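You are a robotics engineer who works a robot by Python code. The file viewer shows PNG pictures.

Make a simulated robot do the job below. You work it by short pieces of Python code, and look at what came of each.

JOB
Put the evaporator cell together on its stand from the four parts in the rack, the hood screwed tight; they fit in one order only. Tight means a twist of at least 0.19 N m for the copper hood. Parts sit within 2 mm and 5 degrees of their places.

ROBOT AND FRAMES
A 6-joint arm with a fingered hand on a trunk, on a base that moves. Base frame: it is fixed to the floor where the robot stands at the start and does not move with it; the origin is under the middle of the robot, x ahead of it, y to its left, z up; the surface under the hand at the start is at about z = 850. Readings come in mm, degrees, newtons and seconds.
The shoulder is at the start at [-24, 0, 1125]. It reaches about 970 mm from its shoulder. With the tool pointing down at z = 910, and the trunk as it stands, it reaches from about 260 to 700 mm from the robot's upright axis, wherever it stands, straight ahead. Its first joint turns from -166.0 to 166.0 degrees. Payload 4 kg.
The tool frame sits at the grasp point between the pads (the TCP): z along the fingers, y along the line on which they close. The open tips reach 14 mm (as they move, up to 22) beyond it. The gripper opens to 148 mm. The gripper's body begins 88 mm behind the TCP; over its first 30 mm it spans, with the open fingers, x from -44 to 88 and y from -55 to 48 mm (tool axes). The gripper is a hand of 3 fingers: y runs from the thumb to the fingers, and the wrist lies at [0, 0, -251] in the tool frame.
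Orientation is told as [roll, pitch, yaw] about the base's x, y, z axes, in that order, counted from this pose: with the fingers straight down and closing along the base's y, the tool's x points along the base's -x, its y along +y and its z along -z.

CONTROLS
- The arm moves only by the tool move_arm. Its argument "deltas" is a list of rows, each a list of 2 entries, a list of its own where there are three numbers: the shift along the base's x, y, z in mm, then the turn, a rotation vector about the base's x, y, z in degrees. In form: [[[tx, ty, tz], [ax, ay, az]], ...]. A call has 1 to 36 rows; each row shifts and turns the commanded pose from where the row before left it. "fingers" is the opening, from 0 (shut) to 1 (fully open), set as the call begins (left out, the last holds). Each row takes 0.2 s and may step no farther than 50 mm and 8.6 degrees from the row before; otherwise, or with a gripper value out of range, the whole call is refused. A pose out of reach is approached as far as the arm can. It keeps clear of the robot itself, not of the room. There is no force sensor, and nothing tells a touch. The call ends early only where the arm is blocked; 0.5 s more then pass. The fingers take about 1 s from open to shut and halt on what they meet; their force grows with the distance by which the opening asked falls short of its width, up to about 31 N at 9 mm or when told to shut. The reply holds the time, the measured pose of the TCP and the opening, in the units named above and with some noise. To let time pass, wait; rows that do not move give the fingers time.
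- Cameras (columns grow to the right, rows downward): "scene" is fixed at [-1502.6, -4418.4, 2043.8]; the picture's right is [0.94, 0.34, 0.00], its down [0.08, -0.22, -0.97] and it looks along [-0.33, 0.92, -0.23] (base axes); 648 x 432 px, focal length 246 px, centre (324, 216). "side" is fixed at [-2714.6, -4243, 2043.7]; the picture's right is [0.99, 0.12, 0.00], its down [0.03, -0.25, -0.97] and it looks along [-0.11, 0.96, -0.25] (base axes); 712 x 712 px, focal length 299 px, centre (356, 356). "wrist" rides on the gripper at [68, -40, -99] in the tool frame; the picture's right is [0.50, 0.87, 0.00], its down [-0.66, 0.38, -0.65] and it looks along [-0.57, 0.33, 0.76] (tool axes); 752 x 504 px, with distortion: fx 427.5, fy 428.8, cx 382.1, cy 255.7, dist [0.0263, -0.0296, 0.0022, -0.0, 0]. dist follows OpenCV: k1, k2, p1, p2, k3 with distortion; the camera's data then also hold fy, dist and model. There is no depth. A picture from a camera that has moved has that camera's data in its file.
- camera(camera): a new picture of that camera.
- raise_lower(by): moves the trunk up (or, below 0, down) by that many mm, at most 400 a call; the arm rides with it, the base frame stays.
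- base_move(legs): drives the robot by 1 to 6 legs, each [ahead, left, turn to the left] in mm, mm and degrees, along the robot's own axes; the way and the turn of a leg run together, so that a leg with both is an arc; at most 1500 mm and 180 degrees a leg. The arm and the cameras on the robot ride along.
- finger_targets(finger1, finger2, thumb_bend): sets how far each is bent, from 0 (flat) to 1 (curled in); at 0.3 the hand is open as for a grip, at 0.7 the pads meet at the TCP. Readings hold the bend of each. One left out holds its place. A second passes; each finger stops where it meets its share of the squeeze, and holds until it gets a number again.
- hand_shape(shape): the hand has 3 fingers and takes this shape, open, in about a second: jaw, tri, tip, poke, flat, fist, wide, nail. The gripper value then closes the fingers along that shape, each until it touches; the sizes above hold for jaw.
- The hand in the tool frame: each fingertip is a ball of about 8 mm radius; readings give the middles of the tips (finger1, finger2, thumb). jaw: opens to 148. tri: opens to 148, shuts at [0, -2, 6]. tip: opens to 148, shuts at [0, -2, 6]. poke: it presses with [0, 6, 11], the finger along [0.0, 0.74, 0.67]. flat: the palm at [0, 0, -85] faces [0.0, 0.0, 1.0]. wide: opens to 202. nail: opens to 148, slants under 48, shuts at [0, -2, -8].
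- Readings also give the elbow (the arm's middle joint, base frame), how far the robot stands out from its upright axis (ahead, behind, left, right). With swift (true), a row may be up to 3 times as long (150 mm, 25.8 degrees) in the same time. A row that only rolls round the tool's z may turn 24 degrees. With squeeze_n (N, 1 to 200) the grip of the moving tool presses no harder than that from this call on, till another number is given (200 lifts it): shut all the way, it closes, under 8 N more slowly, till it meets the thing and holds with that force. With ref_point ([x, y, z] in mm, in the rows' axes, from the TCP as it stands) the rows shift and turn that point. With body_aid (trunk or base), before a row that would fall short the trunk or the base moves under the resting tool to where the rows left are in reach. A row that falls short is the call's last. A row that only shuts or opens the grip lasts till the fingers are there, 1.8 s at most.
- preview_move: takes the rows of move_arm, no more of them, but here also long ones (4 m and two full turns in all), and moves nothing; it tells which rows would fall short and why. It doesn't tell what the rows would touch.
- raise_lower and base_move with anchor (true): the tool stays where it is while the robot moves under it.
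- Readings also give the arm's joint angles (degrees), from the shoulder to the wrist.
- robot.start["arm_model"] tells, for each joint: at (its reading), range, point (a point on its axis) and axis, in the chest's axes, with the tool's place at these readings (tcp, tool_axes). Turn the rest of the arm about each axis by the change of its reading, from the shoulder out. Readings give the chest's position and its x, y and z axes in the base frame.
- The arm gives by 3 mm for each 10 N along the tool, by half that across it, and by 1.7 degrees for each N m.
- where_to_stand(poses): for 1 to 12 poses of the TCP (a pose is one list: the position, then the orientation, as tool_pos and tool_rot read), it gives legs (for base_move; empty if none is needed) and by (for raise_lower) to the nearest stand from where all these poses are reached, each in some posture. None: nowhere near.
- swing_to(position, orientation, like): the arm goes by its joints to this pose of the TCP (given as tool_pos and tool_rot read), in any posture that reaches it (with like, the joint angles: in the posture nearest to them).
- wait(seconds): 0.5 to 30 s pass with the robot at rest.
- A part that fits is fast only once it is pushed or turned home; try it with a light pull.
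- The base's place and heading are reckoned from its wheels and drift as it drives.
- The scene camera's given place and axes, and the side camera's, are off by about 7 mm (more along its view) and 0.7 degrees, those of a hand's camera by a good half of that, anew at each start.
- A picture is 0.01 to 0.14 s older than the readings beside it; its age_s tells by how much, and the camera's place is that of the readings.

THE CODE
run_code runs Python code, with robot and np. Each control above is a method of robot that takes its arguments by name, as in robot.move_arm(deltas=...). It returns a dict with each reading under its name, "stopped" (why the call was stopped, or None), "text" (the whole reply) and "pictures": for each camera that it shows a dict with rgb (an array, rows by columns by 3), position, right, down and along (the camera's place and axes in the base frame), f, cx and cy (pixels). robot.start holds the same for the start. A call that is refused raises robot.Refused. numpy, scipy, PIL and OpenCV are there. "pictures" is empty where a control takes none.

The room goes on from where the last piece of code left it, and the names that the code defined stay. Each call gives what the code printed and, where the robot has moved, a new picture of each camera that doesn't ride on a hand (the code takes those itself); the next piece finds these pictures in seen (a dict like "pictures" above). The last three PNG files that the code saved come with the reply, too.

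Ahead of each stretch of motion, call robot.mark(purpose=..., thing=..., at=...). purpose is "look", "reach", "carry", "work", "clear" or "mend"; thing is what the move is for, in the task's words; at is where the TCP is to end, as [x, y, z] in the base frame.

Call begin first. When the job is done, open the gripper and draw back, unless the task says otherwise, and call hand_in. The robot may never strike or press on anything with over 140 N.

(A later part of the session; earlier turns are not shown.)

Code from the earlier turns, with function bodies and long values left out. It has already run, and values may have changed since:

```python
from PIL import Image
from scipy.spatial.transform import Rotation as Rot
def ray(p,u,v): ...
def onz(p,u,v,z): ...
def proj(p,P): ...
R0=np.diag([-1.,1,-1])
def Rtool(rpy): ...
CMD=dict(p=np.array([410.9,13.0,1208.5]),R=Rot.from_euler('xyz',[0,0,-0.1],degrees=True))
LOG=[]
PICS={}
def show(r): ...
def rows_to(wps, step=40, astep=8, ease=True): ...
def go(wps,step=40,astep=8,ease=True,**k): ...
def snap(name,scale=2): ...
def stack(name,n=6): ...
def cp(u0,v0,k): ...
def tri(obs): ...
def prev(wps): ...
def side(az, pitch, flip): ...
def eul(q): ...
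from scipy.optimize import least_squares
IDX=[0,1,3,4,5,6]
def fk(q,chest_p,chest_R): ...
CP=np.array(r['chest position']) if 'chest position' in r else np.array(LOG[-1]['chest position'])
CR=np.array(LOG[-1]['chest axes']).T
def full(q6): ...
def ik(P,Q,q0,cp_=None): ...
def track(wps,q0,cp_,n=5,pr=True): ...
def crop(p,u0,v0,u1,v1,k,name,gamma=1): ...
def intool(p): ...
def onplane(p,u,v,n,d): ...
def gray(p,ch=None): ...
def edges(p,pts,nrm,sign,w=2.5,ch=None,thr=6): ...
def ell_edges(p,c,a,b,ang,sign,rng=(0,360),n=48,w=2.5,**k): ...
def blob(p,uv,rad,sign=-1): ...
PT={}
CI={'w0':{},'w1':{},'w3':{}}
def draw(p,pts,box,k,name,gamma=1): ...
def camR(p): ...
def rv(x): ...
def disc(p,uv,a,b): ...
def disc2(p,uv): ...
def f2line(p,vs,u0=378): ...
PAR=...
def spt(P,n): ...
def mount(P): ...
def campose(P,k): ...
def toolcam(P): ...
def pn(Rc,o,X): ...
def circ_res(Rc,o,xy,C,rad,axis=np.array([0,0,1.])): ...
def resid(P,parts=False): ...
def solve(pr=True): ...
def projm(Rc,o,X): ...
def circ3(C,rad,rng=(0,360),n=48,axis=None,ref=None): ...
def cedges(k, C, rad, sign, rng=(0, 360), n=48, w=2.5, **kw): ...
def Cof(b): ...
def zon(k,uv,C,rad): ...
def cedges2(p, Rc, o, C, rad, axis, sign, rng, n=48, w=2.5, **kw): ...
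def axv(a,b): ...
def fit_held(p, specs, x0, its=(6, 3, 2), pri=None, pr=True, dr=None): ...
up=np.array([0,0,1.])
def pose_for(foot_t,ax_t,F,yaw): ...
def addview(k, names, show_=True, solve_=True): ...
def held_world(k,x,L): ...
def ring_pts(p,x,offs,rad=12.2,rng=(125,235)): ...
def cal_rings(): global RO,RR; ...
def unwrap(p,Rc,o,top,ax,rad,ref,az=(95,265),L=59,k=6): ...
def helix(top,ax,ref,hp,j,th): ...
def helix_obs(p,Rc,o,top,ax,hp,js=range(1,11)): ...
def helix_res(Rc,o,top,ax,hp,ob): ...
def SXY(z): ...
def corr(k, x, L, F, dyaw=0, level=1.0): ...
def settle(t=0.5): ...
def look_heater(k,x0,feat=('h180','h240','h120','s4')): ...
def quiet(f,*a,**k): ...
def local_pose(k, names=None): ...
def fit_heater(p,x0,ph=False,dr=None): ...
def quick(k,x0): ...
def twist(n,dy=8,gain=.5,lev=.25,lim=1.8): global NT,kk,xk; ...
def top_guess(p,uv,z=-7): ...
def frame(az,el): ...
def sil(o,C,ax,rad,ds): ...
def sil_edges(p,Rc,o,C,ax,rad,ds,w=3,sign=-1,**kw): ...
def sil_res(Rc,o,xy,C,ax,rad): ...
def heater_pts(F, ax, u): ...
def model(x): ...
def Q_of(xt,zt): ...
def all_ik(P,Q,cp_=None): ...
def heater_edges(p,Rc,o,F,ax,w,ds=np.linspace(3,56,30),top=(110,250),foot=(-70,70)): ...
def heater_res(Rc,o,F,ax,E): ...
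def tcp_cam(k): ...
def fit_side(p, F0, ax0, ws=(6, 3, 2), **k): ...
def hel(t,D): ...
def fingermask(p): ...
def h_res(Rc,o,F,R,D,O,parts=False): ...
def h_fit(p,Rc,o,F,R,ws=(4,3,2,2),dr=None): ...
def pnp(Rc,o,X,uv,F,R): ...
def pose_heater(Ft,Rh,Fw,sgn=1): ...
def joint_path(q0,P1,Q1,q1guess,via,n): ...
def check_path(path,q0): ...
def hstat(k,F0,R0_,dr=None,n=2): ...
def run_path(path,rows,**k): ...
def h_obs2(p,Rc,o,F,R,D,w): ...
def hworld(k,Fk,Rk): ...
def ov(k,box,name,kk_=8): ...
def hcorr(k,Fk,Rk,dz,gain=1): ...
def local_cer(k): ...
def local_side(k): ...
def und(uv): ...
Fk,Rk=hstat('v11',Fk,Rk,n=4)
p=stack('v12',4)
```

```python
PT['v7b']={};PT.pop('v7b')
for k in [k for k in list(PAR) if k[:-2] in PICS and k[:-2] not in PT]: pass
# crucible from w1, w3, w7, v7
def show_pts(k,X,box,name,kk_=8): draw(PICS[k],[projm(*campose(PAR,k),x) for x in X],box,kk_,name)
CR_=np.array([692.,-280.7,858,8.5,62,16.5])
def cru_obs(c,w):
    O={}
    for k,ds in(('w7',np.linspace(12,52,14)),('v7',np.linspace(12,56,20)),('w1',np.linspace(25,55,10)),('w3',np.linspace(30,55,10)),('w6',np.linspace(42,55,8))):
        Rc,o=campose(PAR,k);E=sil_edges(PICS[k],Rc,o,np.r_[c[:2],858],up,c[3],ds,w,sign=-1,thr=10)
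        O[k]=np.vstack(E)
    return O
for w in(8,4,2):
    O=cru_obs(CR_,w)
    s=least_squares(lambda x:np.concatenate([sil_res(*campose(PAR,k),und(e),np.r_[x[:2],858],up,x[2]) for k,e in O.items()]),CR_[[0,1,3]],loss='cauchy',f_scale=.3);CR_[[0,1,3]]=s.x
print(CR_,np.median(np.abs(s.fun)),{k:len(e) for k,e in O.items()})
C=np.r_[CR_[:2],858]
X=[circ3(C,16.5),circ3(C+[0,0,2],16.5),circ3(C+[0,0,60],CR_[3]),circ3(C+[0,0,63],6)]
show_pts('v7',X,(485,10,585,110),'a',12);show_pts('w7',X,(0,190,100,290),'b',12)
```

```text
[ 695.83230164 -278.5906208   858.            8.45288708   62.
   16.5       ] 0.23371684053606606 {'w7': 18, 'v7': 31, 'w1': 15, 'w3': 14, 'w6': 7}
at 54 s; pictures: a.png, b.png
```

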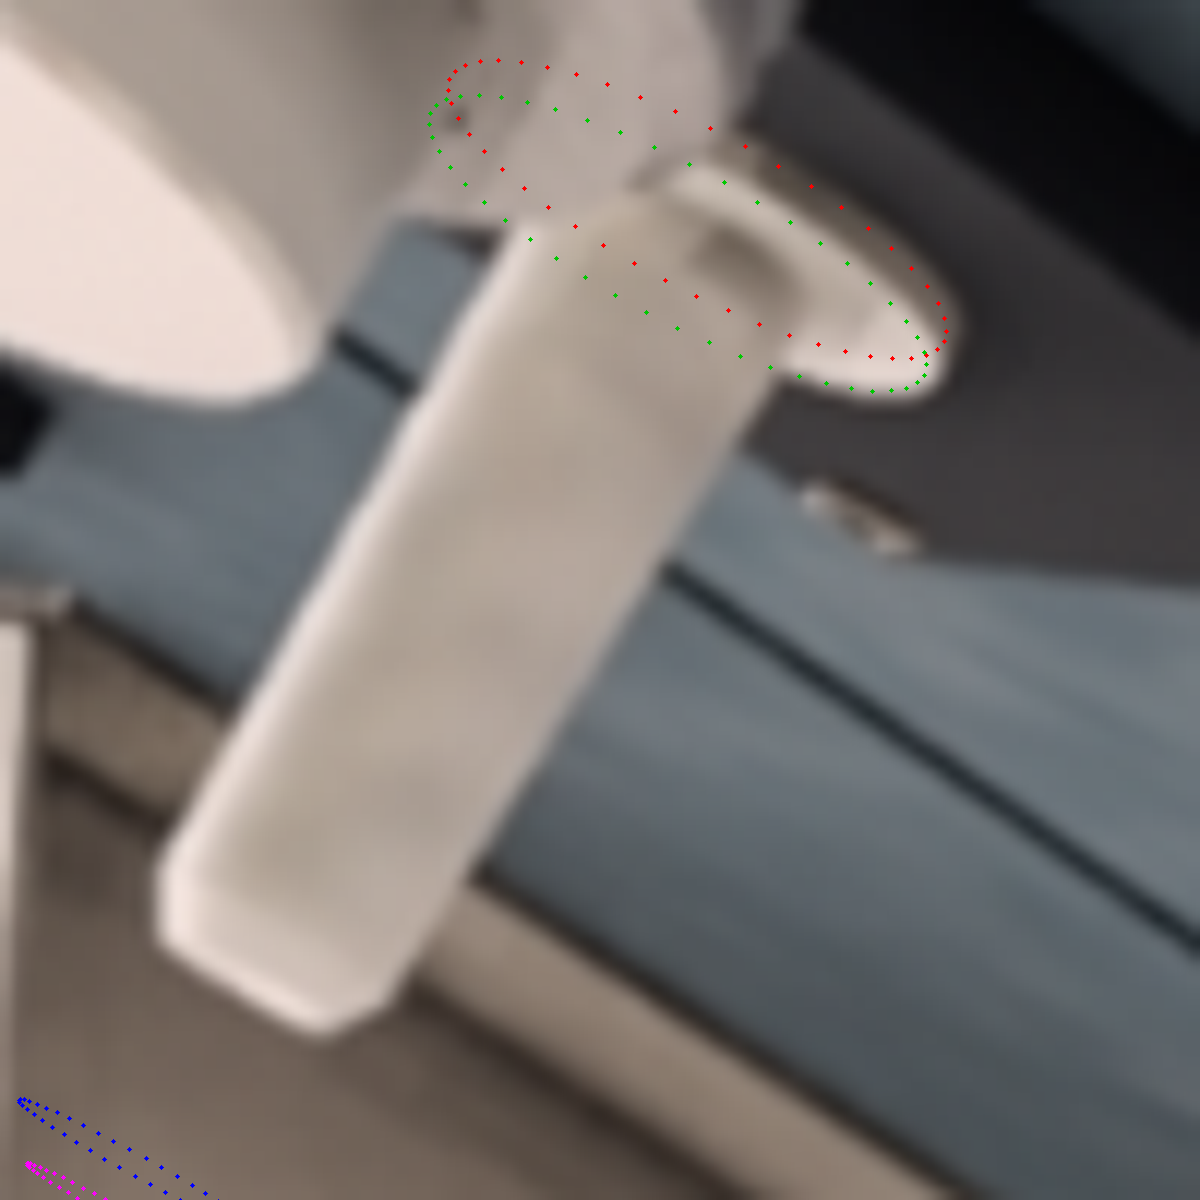

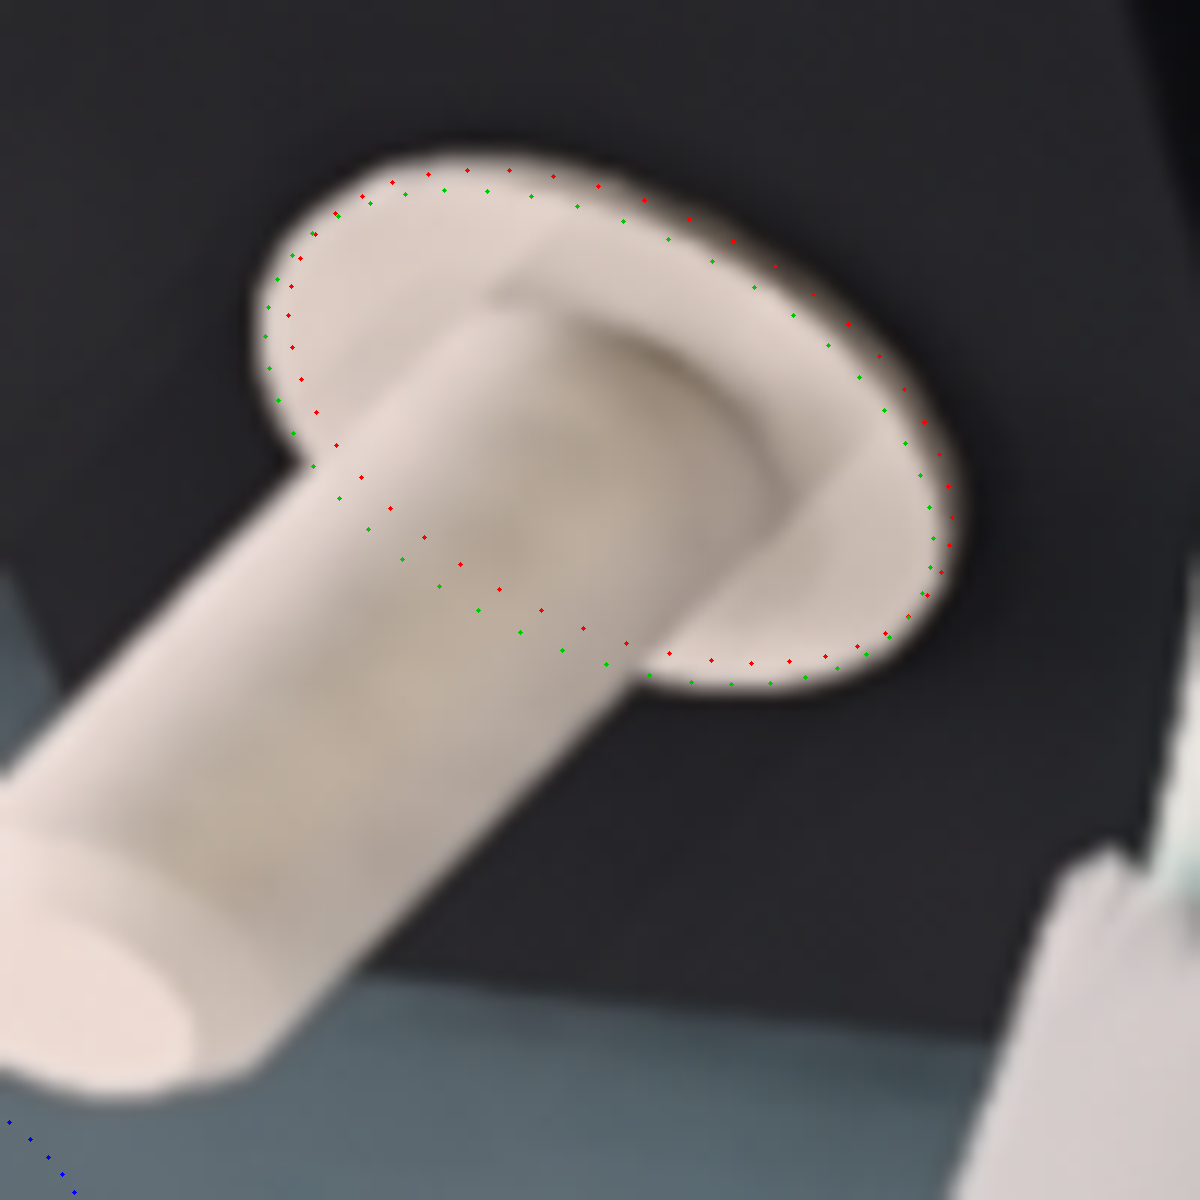

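```python
def hand_spheres(r_tip):
    S=[];rj=np.interp(r_tip,[8,18,28,43,82],[29,36,43,52,74]);rm=np.interp(r_tip,[8,18,28,43,82],[47,51,55,58.5,63])
    for a in(30,150,270):
        u=np.array([np.cos(np.radians(a)),np.sin(np.radians(a)),0])
        K=[(r_tip,6,9.4),(rj,-12,10.5),(rm,-44,12),(36,-88,13)]
        for (r0,z0,s0),(r1,z1,s1) in zip(K[:-1],K[1:]):
            for f in(0,.33,.67):S.append(np.r_[u*(r0+f*(r1-r0))+[0,0,z0+f*(z1-z0)],s0+f*(s1-s0)])
    for z in(-112,-130,-150,-175,-200,-225,-251):
        R_=28 if z>-160 else 22
        for a in range(0,360,45):S.append(np.r_[R_*np.cos(np.radians(a)),R_*np.sin(np.radians(a)),z,24])
    for z in(-104,-120):S.append(np.r_[70,-39,z,19])
    return np.array(S)
OBST={'flange':(572.4,-80.5,35,871),'head':(572.4,-80.5,23.5,914),'heater':(572.4,-80.5,12.2,978),'hood':(495.8,-279.6,24,942),'shield':(627.2,-280.6,17.8,923),'cruc':(695.8,-278.6,8.5,909),'lip':(695.8,-278.6,17,860),'riser':(562,-280.5,14.5,868)}
def clear(P,Q,r_tip,skip=(),extra=None):
    S=hand_spheres(r_tip);S=S if extra is None else np.vstack([S,extra]);X=P+S[:,:3]@(Q.as_matrix()@R0).T;out={}
    for n,(x,y,r_,z) in OBST.items():
        if n in skip:continue
        dr=np.hypot(X[:,0]-x,X[:,1]-y)-r_;dz=X[:,2]-z
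        out[n]=(np.where((dr>0)&(dz>0),np.hypot(dr,dz),np.maximum(dr,dz))-S[:,3]).min()
    onrack=(np.abs(X[:,1]+280.6)<36+S[:,3]*.5)&(np.abs(X[:,0]-592)<155);onst=(np.abs(X[:,1]+80.5)<65)&(np.abs(X[:,0]-572.4)<65)
    out['top']=(X[:,2]-np.where(onrack|onst,858,850)-S[:,3]).min()
    n=min(out,key=out.get);return n,round(float(out[n]),1)
def check_path(path,q0,r_tip=34,skip=(),extra=None,every=1):
    q=np.array(q0,float);P0,Q0=CMD['p'],CMD['R'];rows=[]
    for i,(P,Q) in enumerate(path):
        q,e=ik(P,Q,q)
        row=[(P-P0).round(3).tolist(),np.degrees((Q*Q0.inv()).as_rotvec()).round(3).tolist()];rows.append(row);P0,Q0=P,Q
        if i%every==0 or i==len(path)-1 or e>.5: print(P.round(0),q[IDX].round(0),'e%.1f'%e,'step %.0f %.1f'%(np.linalg.norm(row[0]),np.linalg.norm(row[1])),clear(P,Q,r_tip,skip,extra))
    print('rows',len(rows),'max step',max(np.linalg.norm(r_[0]) for r_ in rows).round(1),max(np.linalg.norm(r_[1]) for r_ in rows).round(1))
    return rows
from scipy.interpolate import PchipInterpolator
def blend_path(q0,q1,Q1,pts,ts,n,t0=0,t1=1):
    # position through pts at times ts; orientation from the joints' blend between t0 and t1
    cs=PchipInterpolator(ts,np.array([CMD['p']]+pts));out=[];q0=np.array(q0,float)
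    Ta=fk(q0,CP,CR)[1];Ca=CMD['R']*Rot.from_matrix(Ta@R0.T).inv();Tb=fk(q1,CP,CR)[1];Cb=Q1*Rot.from_matrix(Tb@R0.T).inv()
    for t in np.linspace(0,1,n+1)[1:]:
        s=np.clip((t-t0)/(t1-t0),0,1);s=.35*(.5-.5*np.cos(np.pi*s))+.65*s
        Cc=Rot.from_rotvec((1-s)*Ca.as_rotvec()+s*Cb.as_rotvec())
        out.append((cs(t),Cc*Rot.from_matrix(fk(q0+(q1-q0)*s,CP,CR)[1]@R0.T)))
    return out
qn=LOG[-1]['joint angles'];Q1=Rot.from_euler('z',-90,degrees=True);P1=np.array([627.2,-280.6,965]);q1,e=ik(P1,Q1,[24,50,0,50,3,70,-28]);print(q1,e)
P0=CMD['p']
path=blend_path(qn,q1,Q1,[P0+[0,1,0.3],P0+[0,32,16],np.array([582,-55,1012.]),np.array([597,-140,1020.]),np.array([622,-262,990.]),P1],[0,.1,.24,.42,.62,.86,1],21,t0=.2,t1=.93)
rows=check_path(path,qn,r_tip=34)
```

```text
[ 23.95626799  61.57046474   0.          29.58950148   3.10450666
  81.91083676 -24.20808255] 1.342746578378439e-11
[579. -77. 955.] [-15.  56.  74. -70.  86.  49.] e0.0 step 0 0.0 ('head', 0.7)
[579. -77. 955.] [-15.  56.  74. -70.  86.  49.] e0.0 step 1 0.0 ('head', 1.1)
[579. -69. 957.] [-16.  56.  74. -70.  87.  48.] e0.0 step 8 0.0 ('heater', 3.7)
[579. -54. 963.] [-17.  56.  73. -69.  88.  48.] e0.0 step 16 0.0 ('heater', 9.0)
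[579. -46. 970.] [-17.  56.  69. -65.  90.  44.] e0.0 step 11 3.5 ('heater', 16.0)
[579. -46. 980.] [-16.  56.  65. -61.  92.  39.] e0.0 step 10 4.9 ('heater', 19.5)
[580. -48. 994.] [-15.  56.  60. -56.  94.  33.] e0.0 step 14 5.5 ('heater', 22.7)
[ 581.  -52. 1006.] [-14.  56.  55. -52.  97.  28.] e0.0 step 13 5.9 ('heater', 21.6)
[ 582.  -56. 1013.] [-12.  56.  49. -47.  99.  23.] e0.0 step 8 6.2 ('heater', 20.6)
[ 585.  -69. 1016.] [ -9.  57.  44. -42. 101.  18.] e0.0 step 13 6.5 ('heater', 15.3)
[ 588.  -90. 1018.] [ -5.  57.  40. -37. 101.  13.] e0.0 step 22 6.6 ('heater', 12.2)
[ 593. -115. 1019.] [ -1.  58.  36. -32. 101.   8.] e0.0 step 26 6.6 ('heater', 21.0)
[ 597. -140. 1020.] [  3.  58.  32. -26. 101.   3.] e0.0 step 25 6.4 ('heater', 37.3)
[ 602. -165. 1018.] [  7.  59.  29. -21. 100.  -2.] e0.0 step 26 6.3 ('heater', 56.6)
[ 607. -193. 1013.] [ 11.  60.  26. -16.  98.  -7.] e0.0 step 30 6.0 ('heater', 79.1)
[ 613. -222. 1006.] [ 15.  63.  21. -11.  97. -12.] e0.0 step 30 5.7 ('shield', 70.9)
[ 618. -246.  998.] [ 18.  65.  18.  -6.  96. -16.] e0.0 step 26 5.2 ('shield', 61.0)
[ 622. -261.  990.] [ 21.  63.  23.  -2.  91. -19.] e0.0 step 18 4.8 ('shield', 52.5)
[ 624. -271.  983.] [ 23.  60.  29.   1.  85. -22.] e0.0 step 12 4.2 ('shield', 44.8)
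[ 626. -278.  974.] [ 24.  60.  30.   3.  82. -24.] e0.0 step 11 2.0 ('shield', 37.7)
[ 627. -281.  965.] [ 24.  62.  30.   3.  82. -24.] e0.0 step 10 0.0 ('shield', 30.1)
rows 21 max step 29.8 6.6
at 54 s; pictures: none, as the robot has not moved
```

```python
path=blend_path(qn,q1,Q1,[P0+[0,1,0.5],P0+[0,32,17],np.array([578,-55,1016.]),np.array([585,-140,1022.]),np.array([612,-258,988.]),P1],[0,.1,.24,.42,.62,.86,1],21,t0=.2,t1=.93)
rows=check_path(path,qn,r_tip=32,every=2);print(robot.preview_move(deltas=rows)['text'])
robot.mark(purpose='clear',thing='heater',at=path[4][0].round().tolist())
r=run_path(path[:5],rows[:5],fingers=48/148)
p=stack('x0',3)
Image.fromarray(p['rgb']).resize((1504,1008),Image.LANCZOS).save('b.png')
if r['stopped'] is None and r['grip_width']>44:
    robot.mark(purpose='reach',thing='shield (grey tube)',at=[627,-281,920])
    r=run_path(path[5:],rows[5:])
    p=stack('x1',6)
    Image.fromarray(p['rgb']).resize((1504,1008),Image.LANCZOS).save('a.png')
```

```text
[579. -77. 955.] [-15.  56.  74. -70.  86.  49.] e0.0 step 0 0.0 ('heater', 1.5)
[579. -69. 957.] [-16.  56.  74. -70.  87.  48.] e0.0 step 8 0.0 ('heater', 2.2)
[579. -46. 971.] [-17.  56.  69. -65.  90.  44.] e0.0 step 12 3.5 ('heater', 15.2)
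[578. -48. 997.] [-15.  55.  60. -56.  94.  33.] e0.0 step 15 5.5 ('heater', 21.0)
[ 578.  -56. 1016.] [-12.  55.  51. -47.  99.  23.] e0.0 step 7 6.2 ('heater', 18.7)
[ 580.  -90. 1020.] [ -5.  55.  45. -37.  99.  14.] e0.0 step 22 6.6 ('heater', 9.0)
[ 585. -140. 1022.] [  3.  54.  41. -26.  97.   5.] e0.0 step 24 6.4 ('heater', 31.8)
[ 594. -191. 1014.] [ 11.  54.  38. -16.  92.  -5.] e0.0 step 28 6.0 ('heater', 70.4)
[ 606. -241.  997.] [ 18.  56.  35.  -6.  87. -15.] e0.0 step 26 5.2 ('shield', 59.5)
[ 617. -268.  981.] [ 23.  57.  36.   1.  81. -22.] e0.0 step 14 4.2 ('shield', 42.6)
[ 627. -281.  965.] [ 24.  62.  30.   3.  82. -24.] e0.0 step 11 0.0 ('shield', 29.3)
rows 21 max step 28.7 6.6
every row is in reach
fingertips at the last pose, as now bent (base frame): [[637.0, -265.0, 960.0], [636.0, -296.0, 961.0], [604.0, -281.0, 959.0]]
t 55.6 pos [580.1, -46.8, 971.0] rot [-4.3, -69.5, -85.8] w 47.7 stop None | cmd [578.7 -45.7 971.2] [ -4.8 -69.7 -85.3]
   tips [[26.8, 15.3, 6.3], [-27.9, 16.4, 5.3], [-0.2, -32.7, 5.8]] q [-17.2, 56.0, 0.0, 68.5, -65.1, 90.1, 43.6] base [4.5, 1.5, -0.1]
pos sd [0. 0. 0.] dir sd [0. 0. 0.]
[540.1  70.6 941.6] taken
t 59.2 pos [627.3, -281.4, 965.0] rot [-0.1, -0.1, -89.7] w 47.7 stop None | cmd [ 627.2 -280.6  965. ] [  0.   0. -90.]
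   tips [[26.8, 15.3, 6.3], [-27.9, 16.4, 5.3], [-0.2, -32.7, 5.8]] q [23.8, 61.6, 0.0, 29.7, 3.0, 81.8, -24.3] base [4.5, 1.5, -0.1]
pos sd [0. 0. 0.] dir sd [0. 0. 0.]
[ 588.1 -212.9 1063.4] taken
at 59 s; pictures: scene, side, b.png, a.png
```

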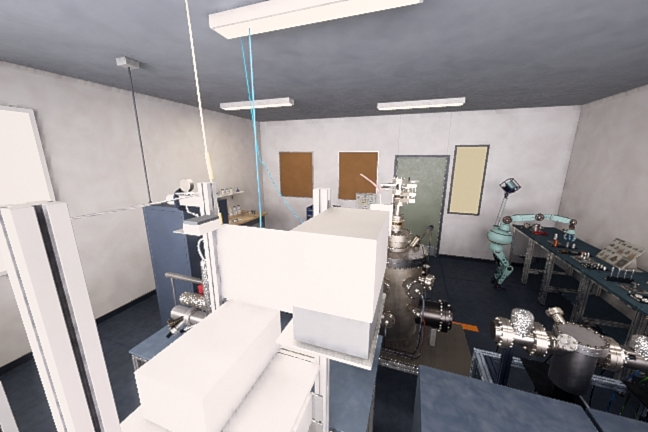

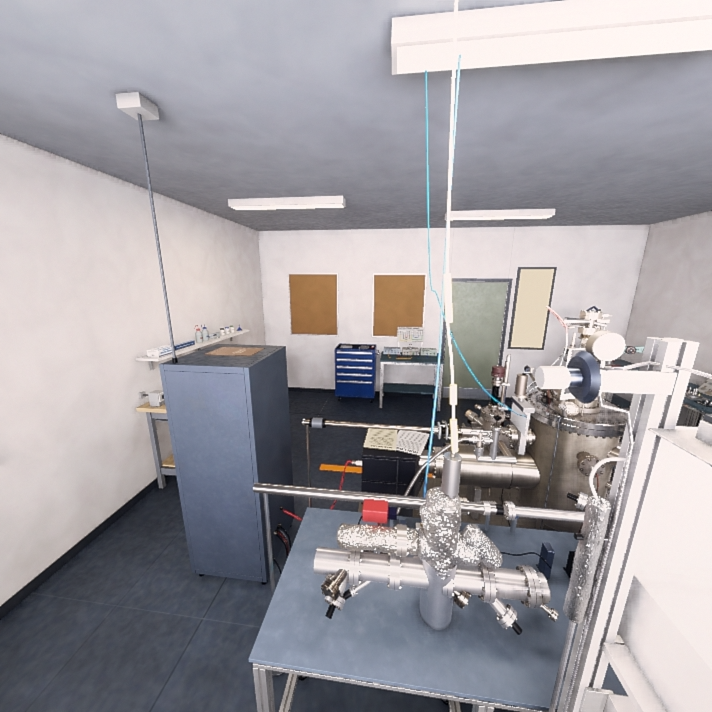

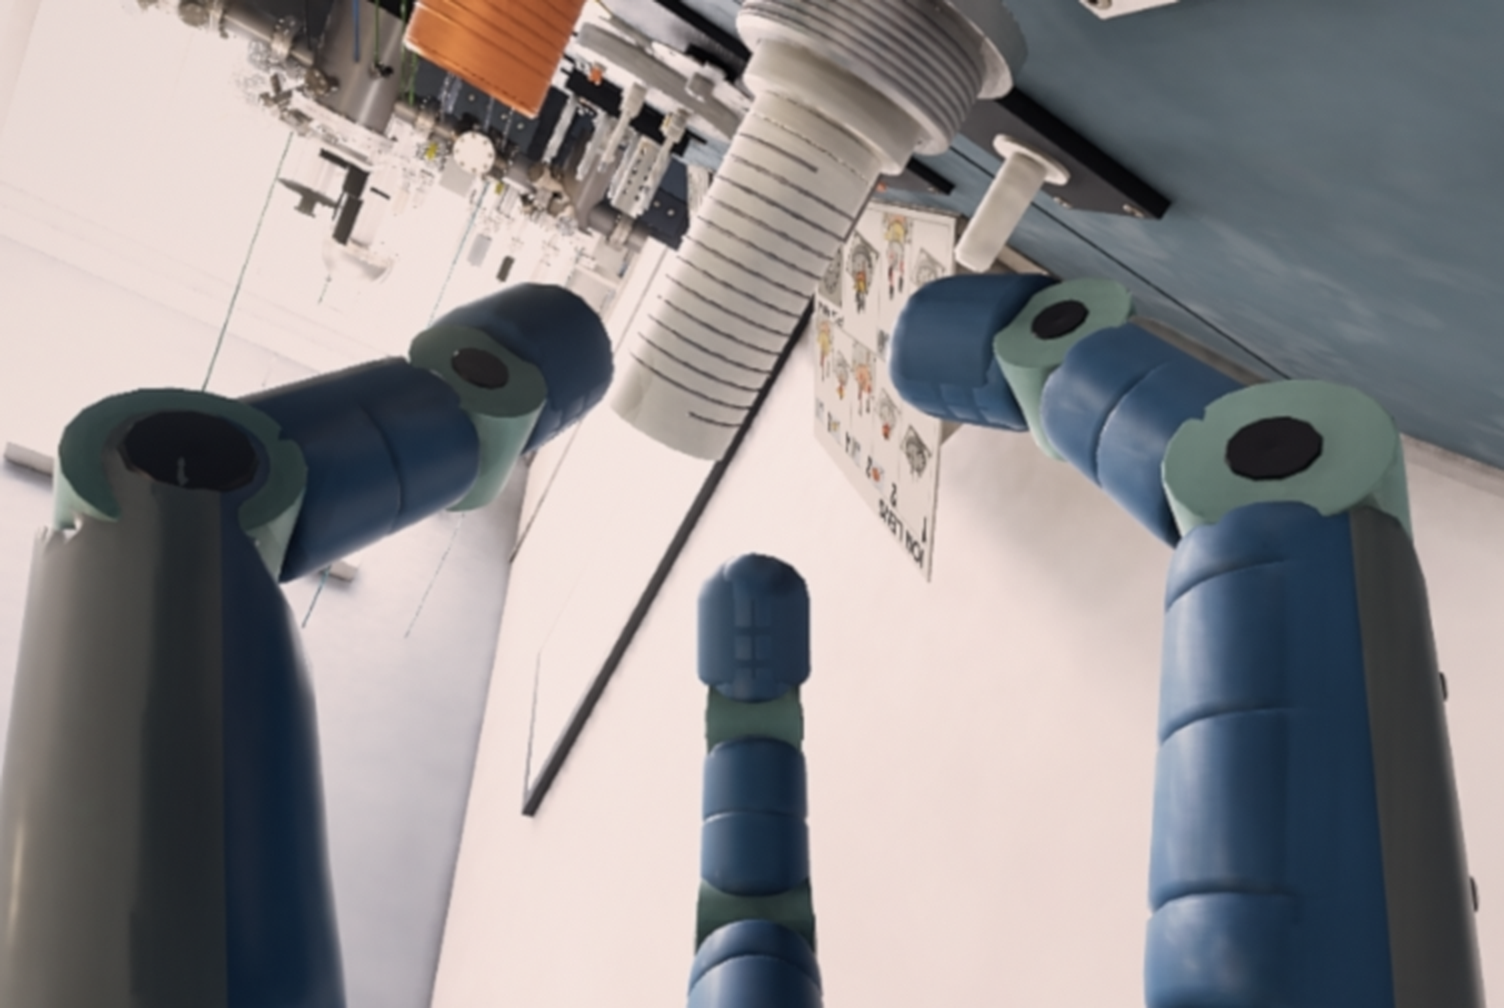

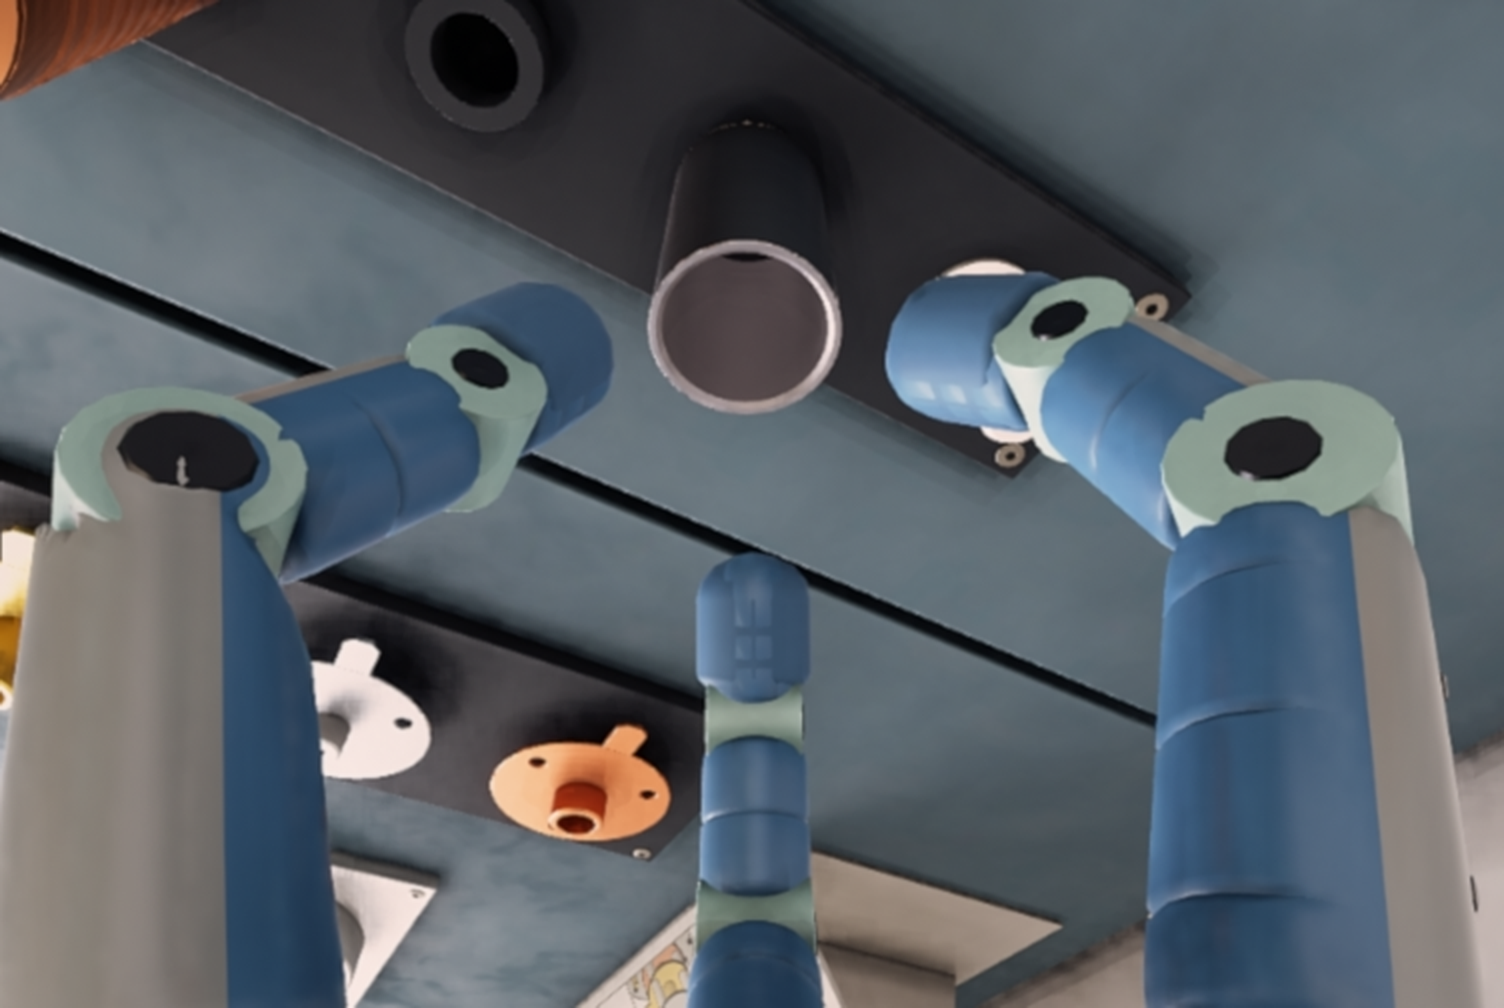

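```python
for k in [k for k in list(PAR) if k[:-2] in PICS and k[:-2] not in PT]: PAR.pop(k)
PT['x1']={};CI['x1']={};addview('x1',['r4'])
for w in(5,2):
    CI['x1']['sh_o']=cedges('x1',Cof('sh'),17.8,-1,(-180,180),n=70,w=w);CI['x1']['sh_i']=cedges('x1',Cof('sh'),15.5,1,(-180,180),n=70,w=w);quiet(solve)
print({k:round(float(PAR[k]),2) for k in PAR if k[:3] in('sh_','x1_','hoo')})
tp,T=tcp_cam('x1');print(tp,CMD['p'])
draw(PICS['x1'],list(CI['x1'].values()),(300,40,450,220),6,'b',0.6)
P_=np.array([PAR['sh_x'],PAR['sh_y'],PAR['sh_z']-6])-(tp-CMD['p'])*.6;print(P_,clear(P_,CMD['R'],32))
r=go([(P_+[0,0,25],None),(P_,None)],step=14)
p=stack('x2',6)
SS=[(0,17.78,-1,(-180,180)),(0,15.5,1,(-180,180))]
xs=fit_held(p,SS,[0,0,-6,0,0],pri=[9,9,9,.2,.2],dr=((290,90,470,320),5,'a'))
```

```text
x1 r4 [505.3 227.7] [504.5 227.4]
{'sh_x': 626.72, 'sh_y': -280.63, 'sh_z': 923.57, 'sh_o': 17.84, 'sh_i': 15.45, 'hood_x': 495.64, 'hood_y': -279.52, 'hood_z': 941.81, 'hood_o': 23.85, 'hood_i': 7.7, 'x1_0': 0.41, 'x1_1': -0.06, 'x1_2': -0.34, 'x1_3': 0.0, 'x1_4': -0.03, 'x1_5': 0.01}
[ 628.74176036 -280.36919315  964.41673343] [ 627.2 -280.6  965. ]
[ 625.79364639 -280.76976632  917.92279003] ('shield', 4.0)
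t 60.5 pos [627.6, -280.9, 916.8] rot [-0.1, -0.1, -89.8] w 47.7 stop None | cmd [ 625.8 -280.8  917.9] [  0.   0. -90.]
   tips [[26.8, 15.3, 6.3], [-27.9, 16.4, 5.3], [-0.2, -32.7, 5.8]] q [23.7, 63.1, 0.0, 34.4, 3.0, 75.6, -24.5] base [4.5, 1.5, -0.1]
pos sd [0. 0. 0.] dir sd [0. 0. 0.]
[ 587.7 -212.4 1015.8] taken
top [-0.17 -0.85 -5.7 ] tilt [-0.01 -0.03] sd [0.24 0.17 0.39 0.2  0.21] rms px [1.07, 0.68]
at 61 s; pictures: scene, side, b.png, a.png
```

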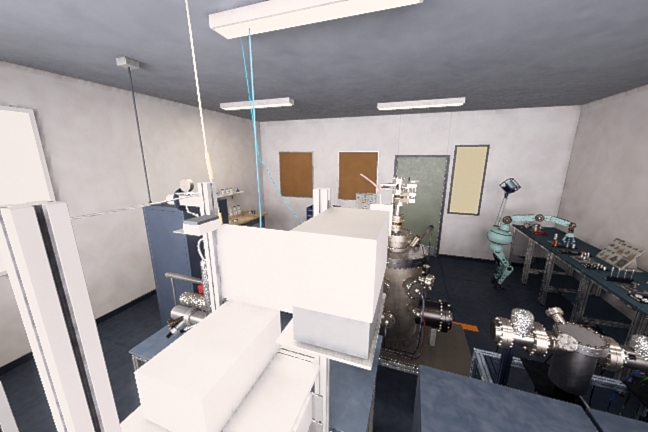

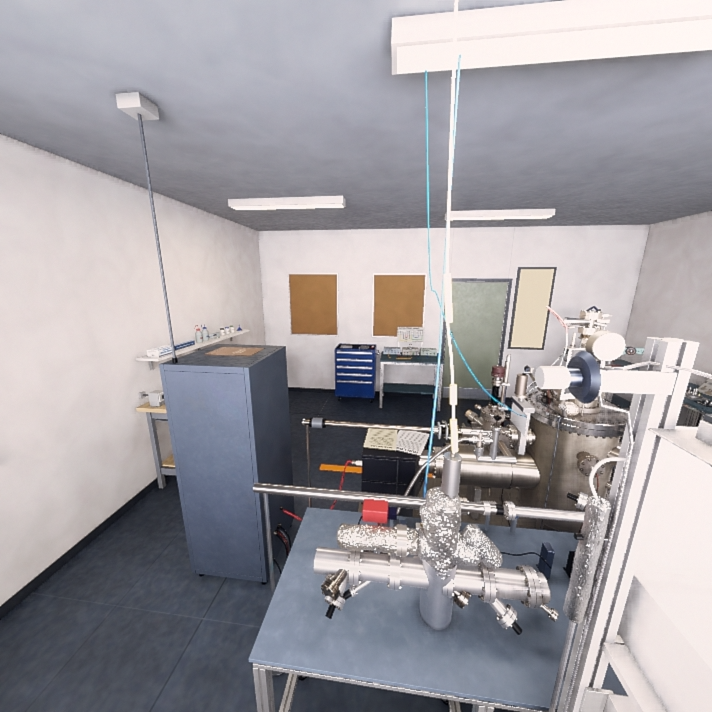

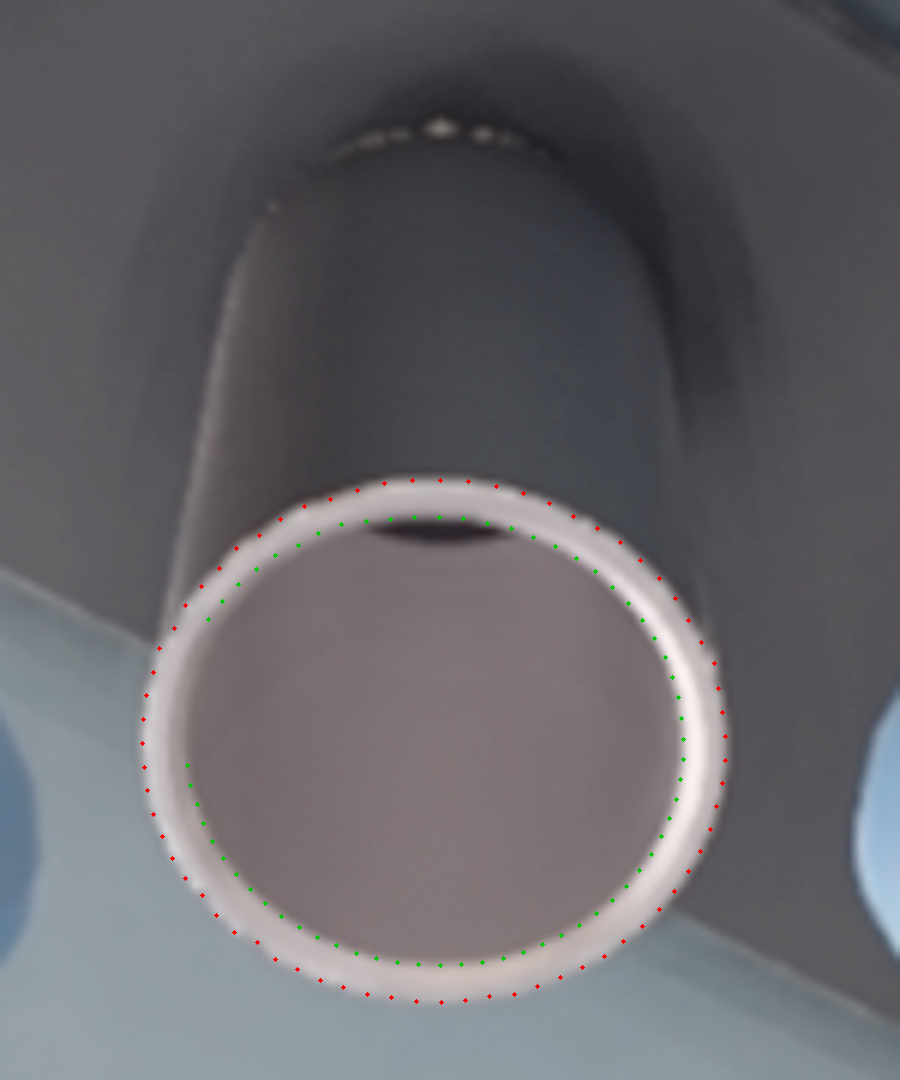

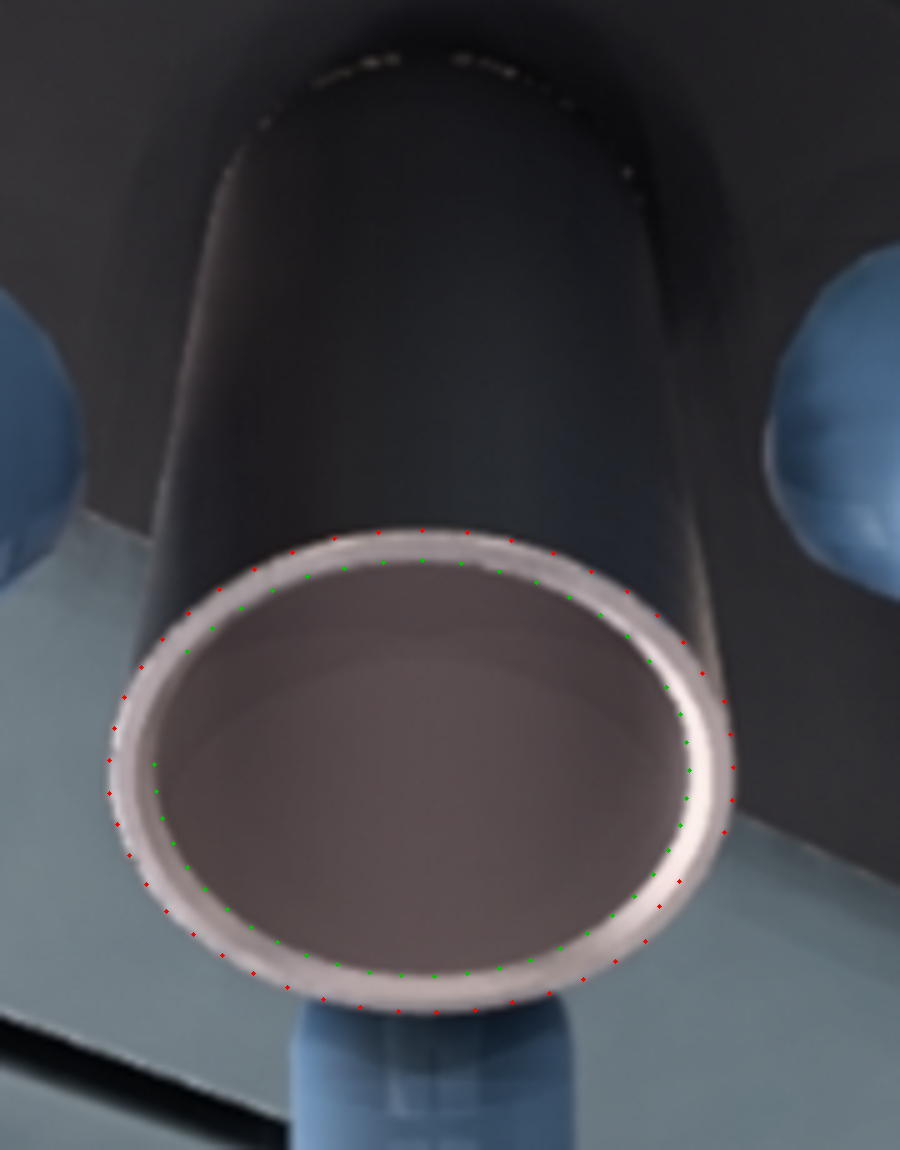

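```python
r=go([(CMD['p']+[-0.6,0,0],None)],fingers=0.0,squeeze_n=9)
r=robot.wait(seconds=0.5);LOG.append(r);print(r['fingertips'],r['grip_width'])
p=stack('x3',3);xs=fit_held(p,SS,xs,pri=[9,9,9,.2,.2])
if 28<r['grip_width']<38:
    robot.mark(purpose='carry',thing='shield (grey tube)',at=[572,-80,973])
    r=go([(CMD['p']+[0,0,22],None),(CMD['p']+[-12,55,62],None)],step=16)
    p=stack('x4',6);xs=fit_held(p,SS,xs,pri=[9,9,9,.2,.2],dr=((290,90,470,320),5,'a'))
```

```text
t 61.9 pos [624.4, -281.9, 917.6] rot [-0.1, -0.1, -89.8] w 30.4 stop None | cmd [ 625.2 -280.8  917.9] [  0.   0. -90.]
   tips [[20.1, 12.7, 5.8], [-20.8, 11.0, 6.2], [0.2, -23.2, 6.6]] q [23.7, 62.7, 0.0, 35.1, 3.1, 75.2, -24.6] base [4.5, 1.5, -0.1]
[[20.1, 12.7, 5.8], [-20.8, 11.0, 6.2], [0.2, -23.2, 6.6]] 30.4
pos sd [0. 0. 0.] dir sd [0. 0. 0.]
[ 587.7 -212.9 1015.9] taken
top [-0.07  0.41 -5.91] tilt [ 0.   -0.11] sd [0.24 0.18 0.4  0.2  0.26] rms px [1.14, 0.68]
t 64.3 pos [614.1, -226.6, 979.2] rot [0.0, -0.2, -89.8] w 29.4 stop None | cmd [ 613.2 -225.8  979.9] [  0.   0. -90.]
   tips [[21.5, 11.6, 5.8], [-19.0, 10.7, 5.0], [0.2, -23.2, 6.6]] q [20.0, 50.0, 0.0, 50.1, 2.6, 72.6, -20.9] base [4.5, 1.5, -0.1]
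pos sd [0. 0. 0.] dir sd [0. 0. 0.]
[ 574.5 -158.5 1078.2] taken
top [ 0.35  0.25 -6.04] tilt [-0.15 -0.07] sd [0.26 0.19 0.41 0.4  0.21] rms px [1.1, 0.8]
at 64 s; pictures: scene, side, a.png
```

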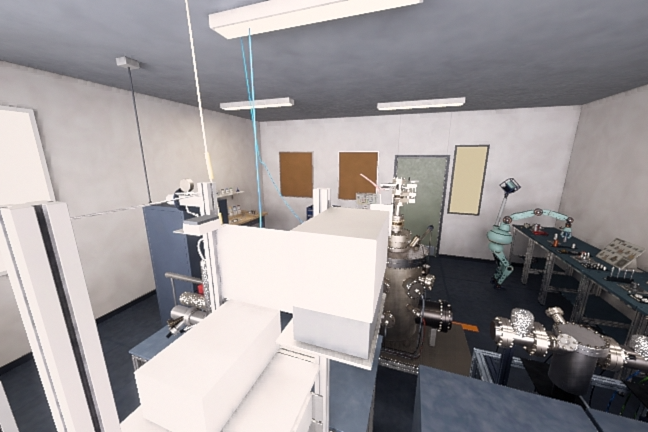

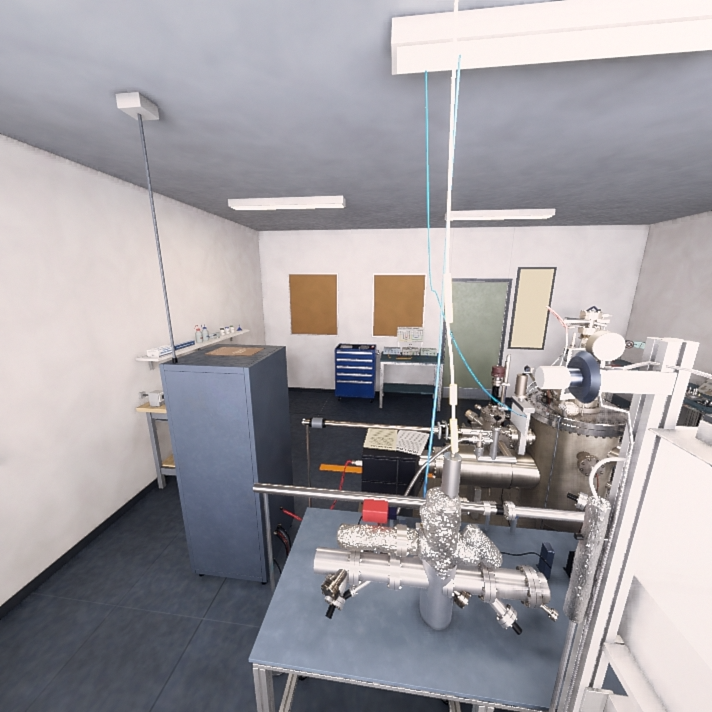

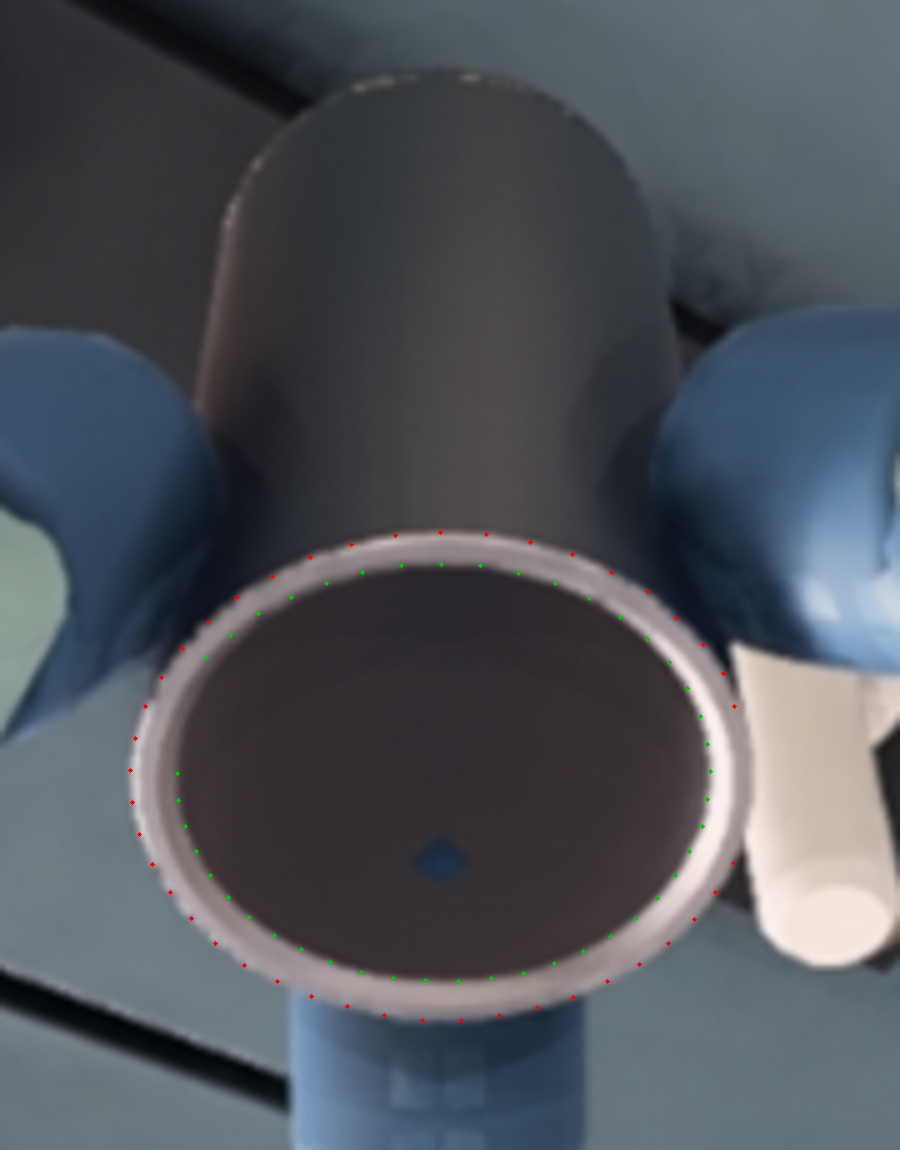

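```python
LS=65.1
SS=[(0.15,17.8,-1,(-75,75)),(0.15,17.8,-1,(105,255)),(LS,17.8,1,(110,250))]
xs=fit_held(PICS['x4'],SS[:2]+[(LS,17.8,1,(165,250))],xs)
ax=axv(*xs[3:]);P_,e_=pose_for(xs[:3]+ax*LS,ax,SXY(987),-90);print(P_,e_)
r=go([([590,-145,1048],e_),(P_+[0,-12,4],None),(P_,None)],step=28)
def look_shield(k,x0,dr=None,n=4):
    p=quiet(stack,k,n);e=local_pose(k);x=fit_held(p,SS,x0,its=(5,3,2),dr=dr);tp,T,top,foot=quiet(held_world,k,x,LS)
    print(k,'foot',(foot-SXY(PAR['cer_z'])).round(2),'lean',(top-foot)[:2].round(2),'TCP-cmd',(tp-CMD['p']).round(1),'e %.2f'%e,'w',LOG[-1]['grip_width'],LOG[-1]['fingertips']);return x
xs=look_shield('x5',xs,dr=((280,0,480,320),4,'a'))
```

```text
top [ 0.52  0.29 -6.87] tilt [-0.78 -0.  ] sd [0.1  0.07 0.14 0.07 0.13] rms px [0.18, 0.37, 0.42]
[ 572.05191443  -80.84971093 1045.21930409] [ 8.57894465e-04  7.84480819e-01 -8.99999941e+01]
t 66.2 pos [573.8, -80.4, 1045.2] rot [-0.1, 0.6, -89.8] w 29.4 stop None | cmd [ 572.1  -80.8 1045.2] [  0.    0.8 -90. ]
   tips [[21.5, 11.6, 5.8], [-19.0, 10.7, 5.0], [0.2, -23.2, 6.6]] q [8.3, 32.2, 0.0, 72.1, 1.8, 68.4, -9.1] base [4.5, 1.5, -0.1]
top [ 0.44  0.33 -6.77] tilt [-0.82  0.22] sd [0.1  0.07 0.14 0.08 0.09] rms px [0.18, 0.34, 0.27]
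x5 foot [ 2.12  0.49 67.47] lean [-0.08  0.19] TCP-cmd [2.  0.7 0.3] e 2.17 w 29.4 [[21.5, 11.6, 5.8], [-19.0, 10.7, 5.0], [0.2, -23.2, 6.6]]
at 66 s; pictures: scene, side, a.png
```

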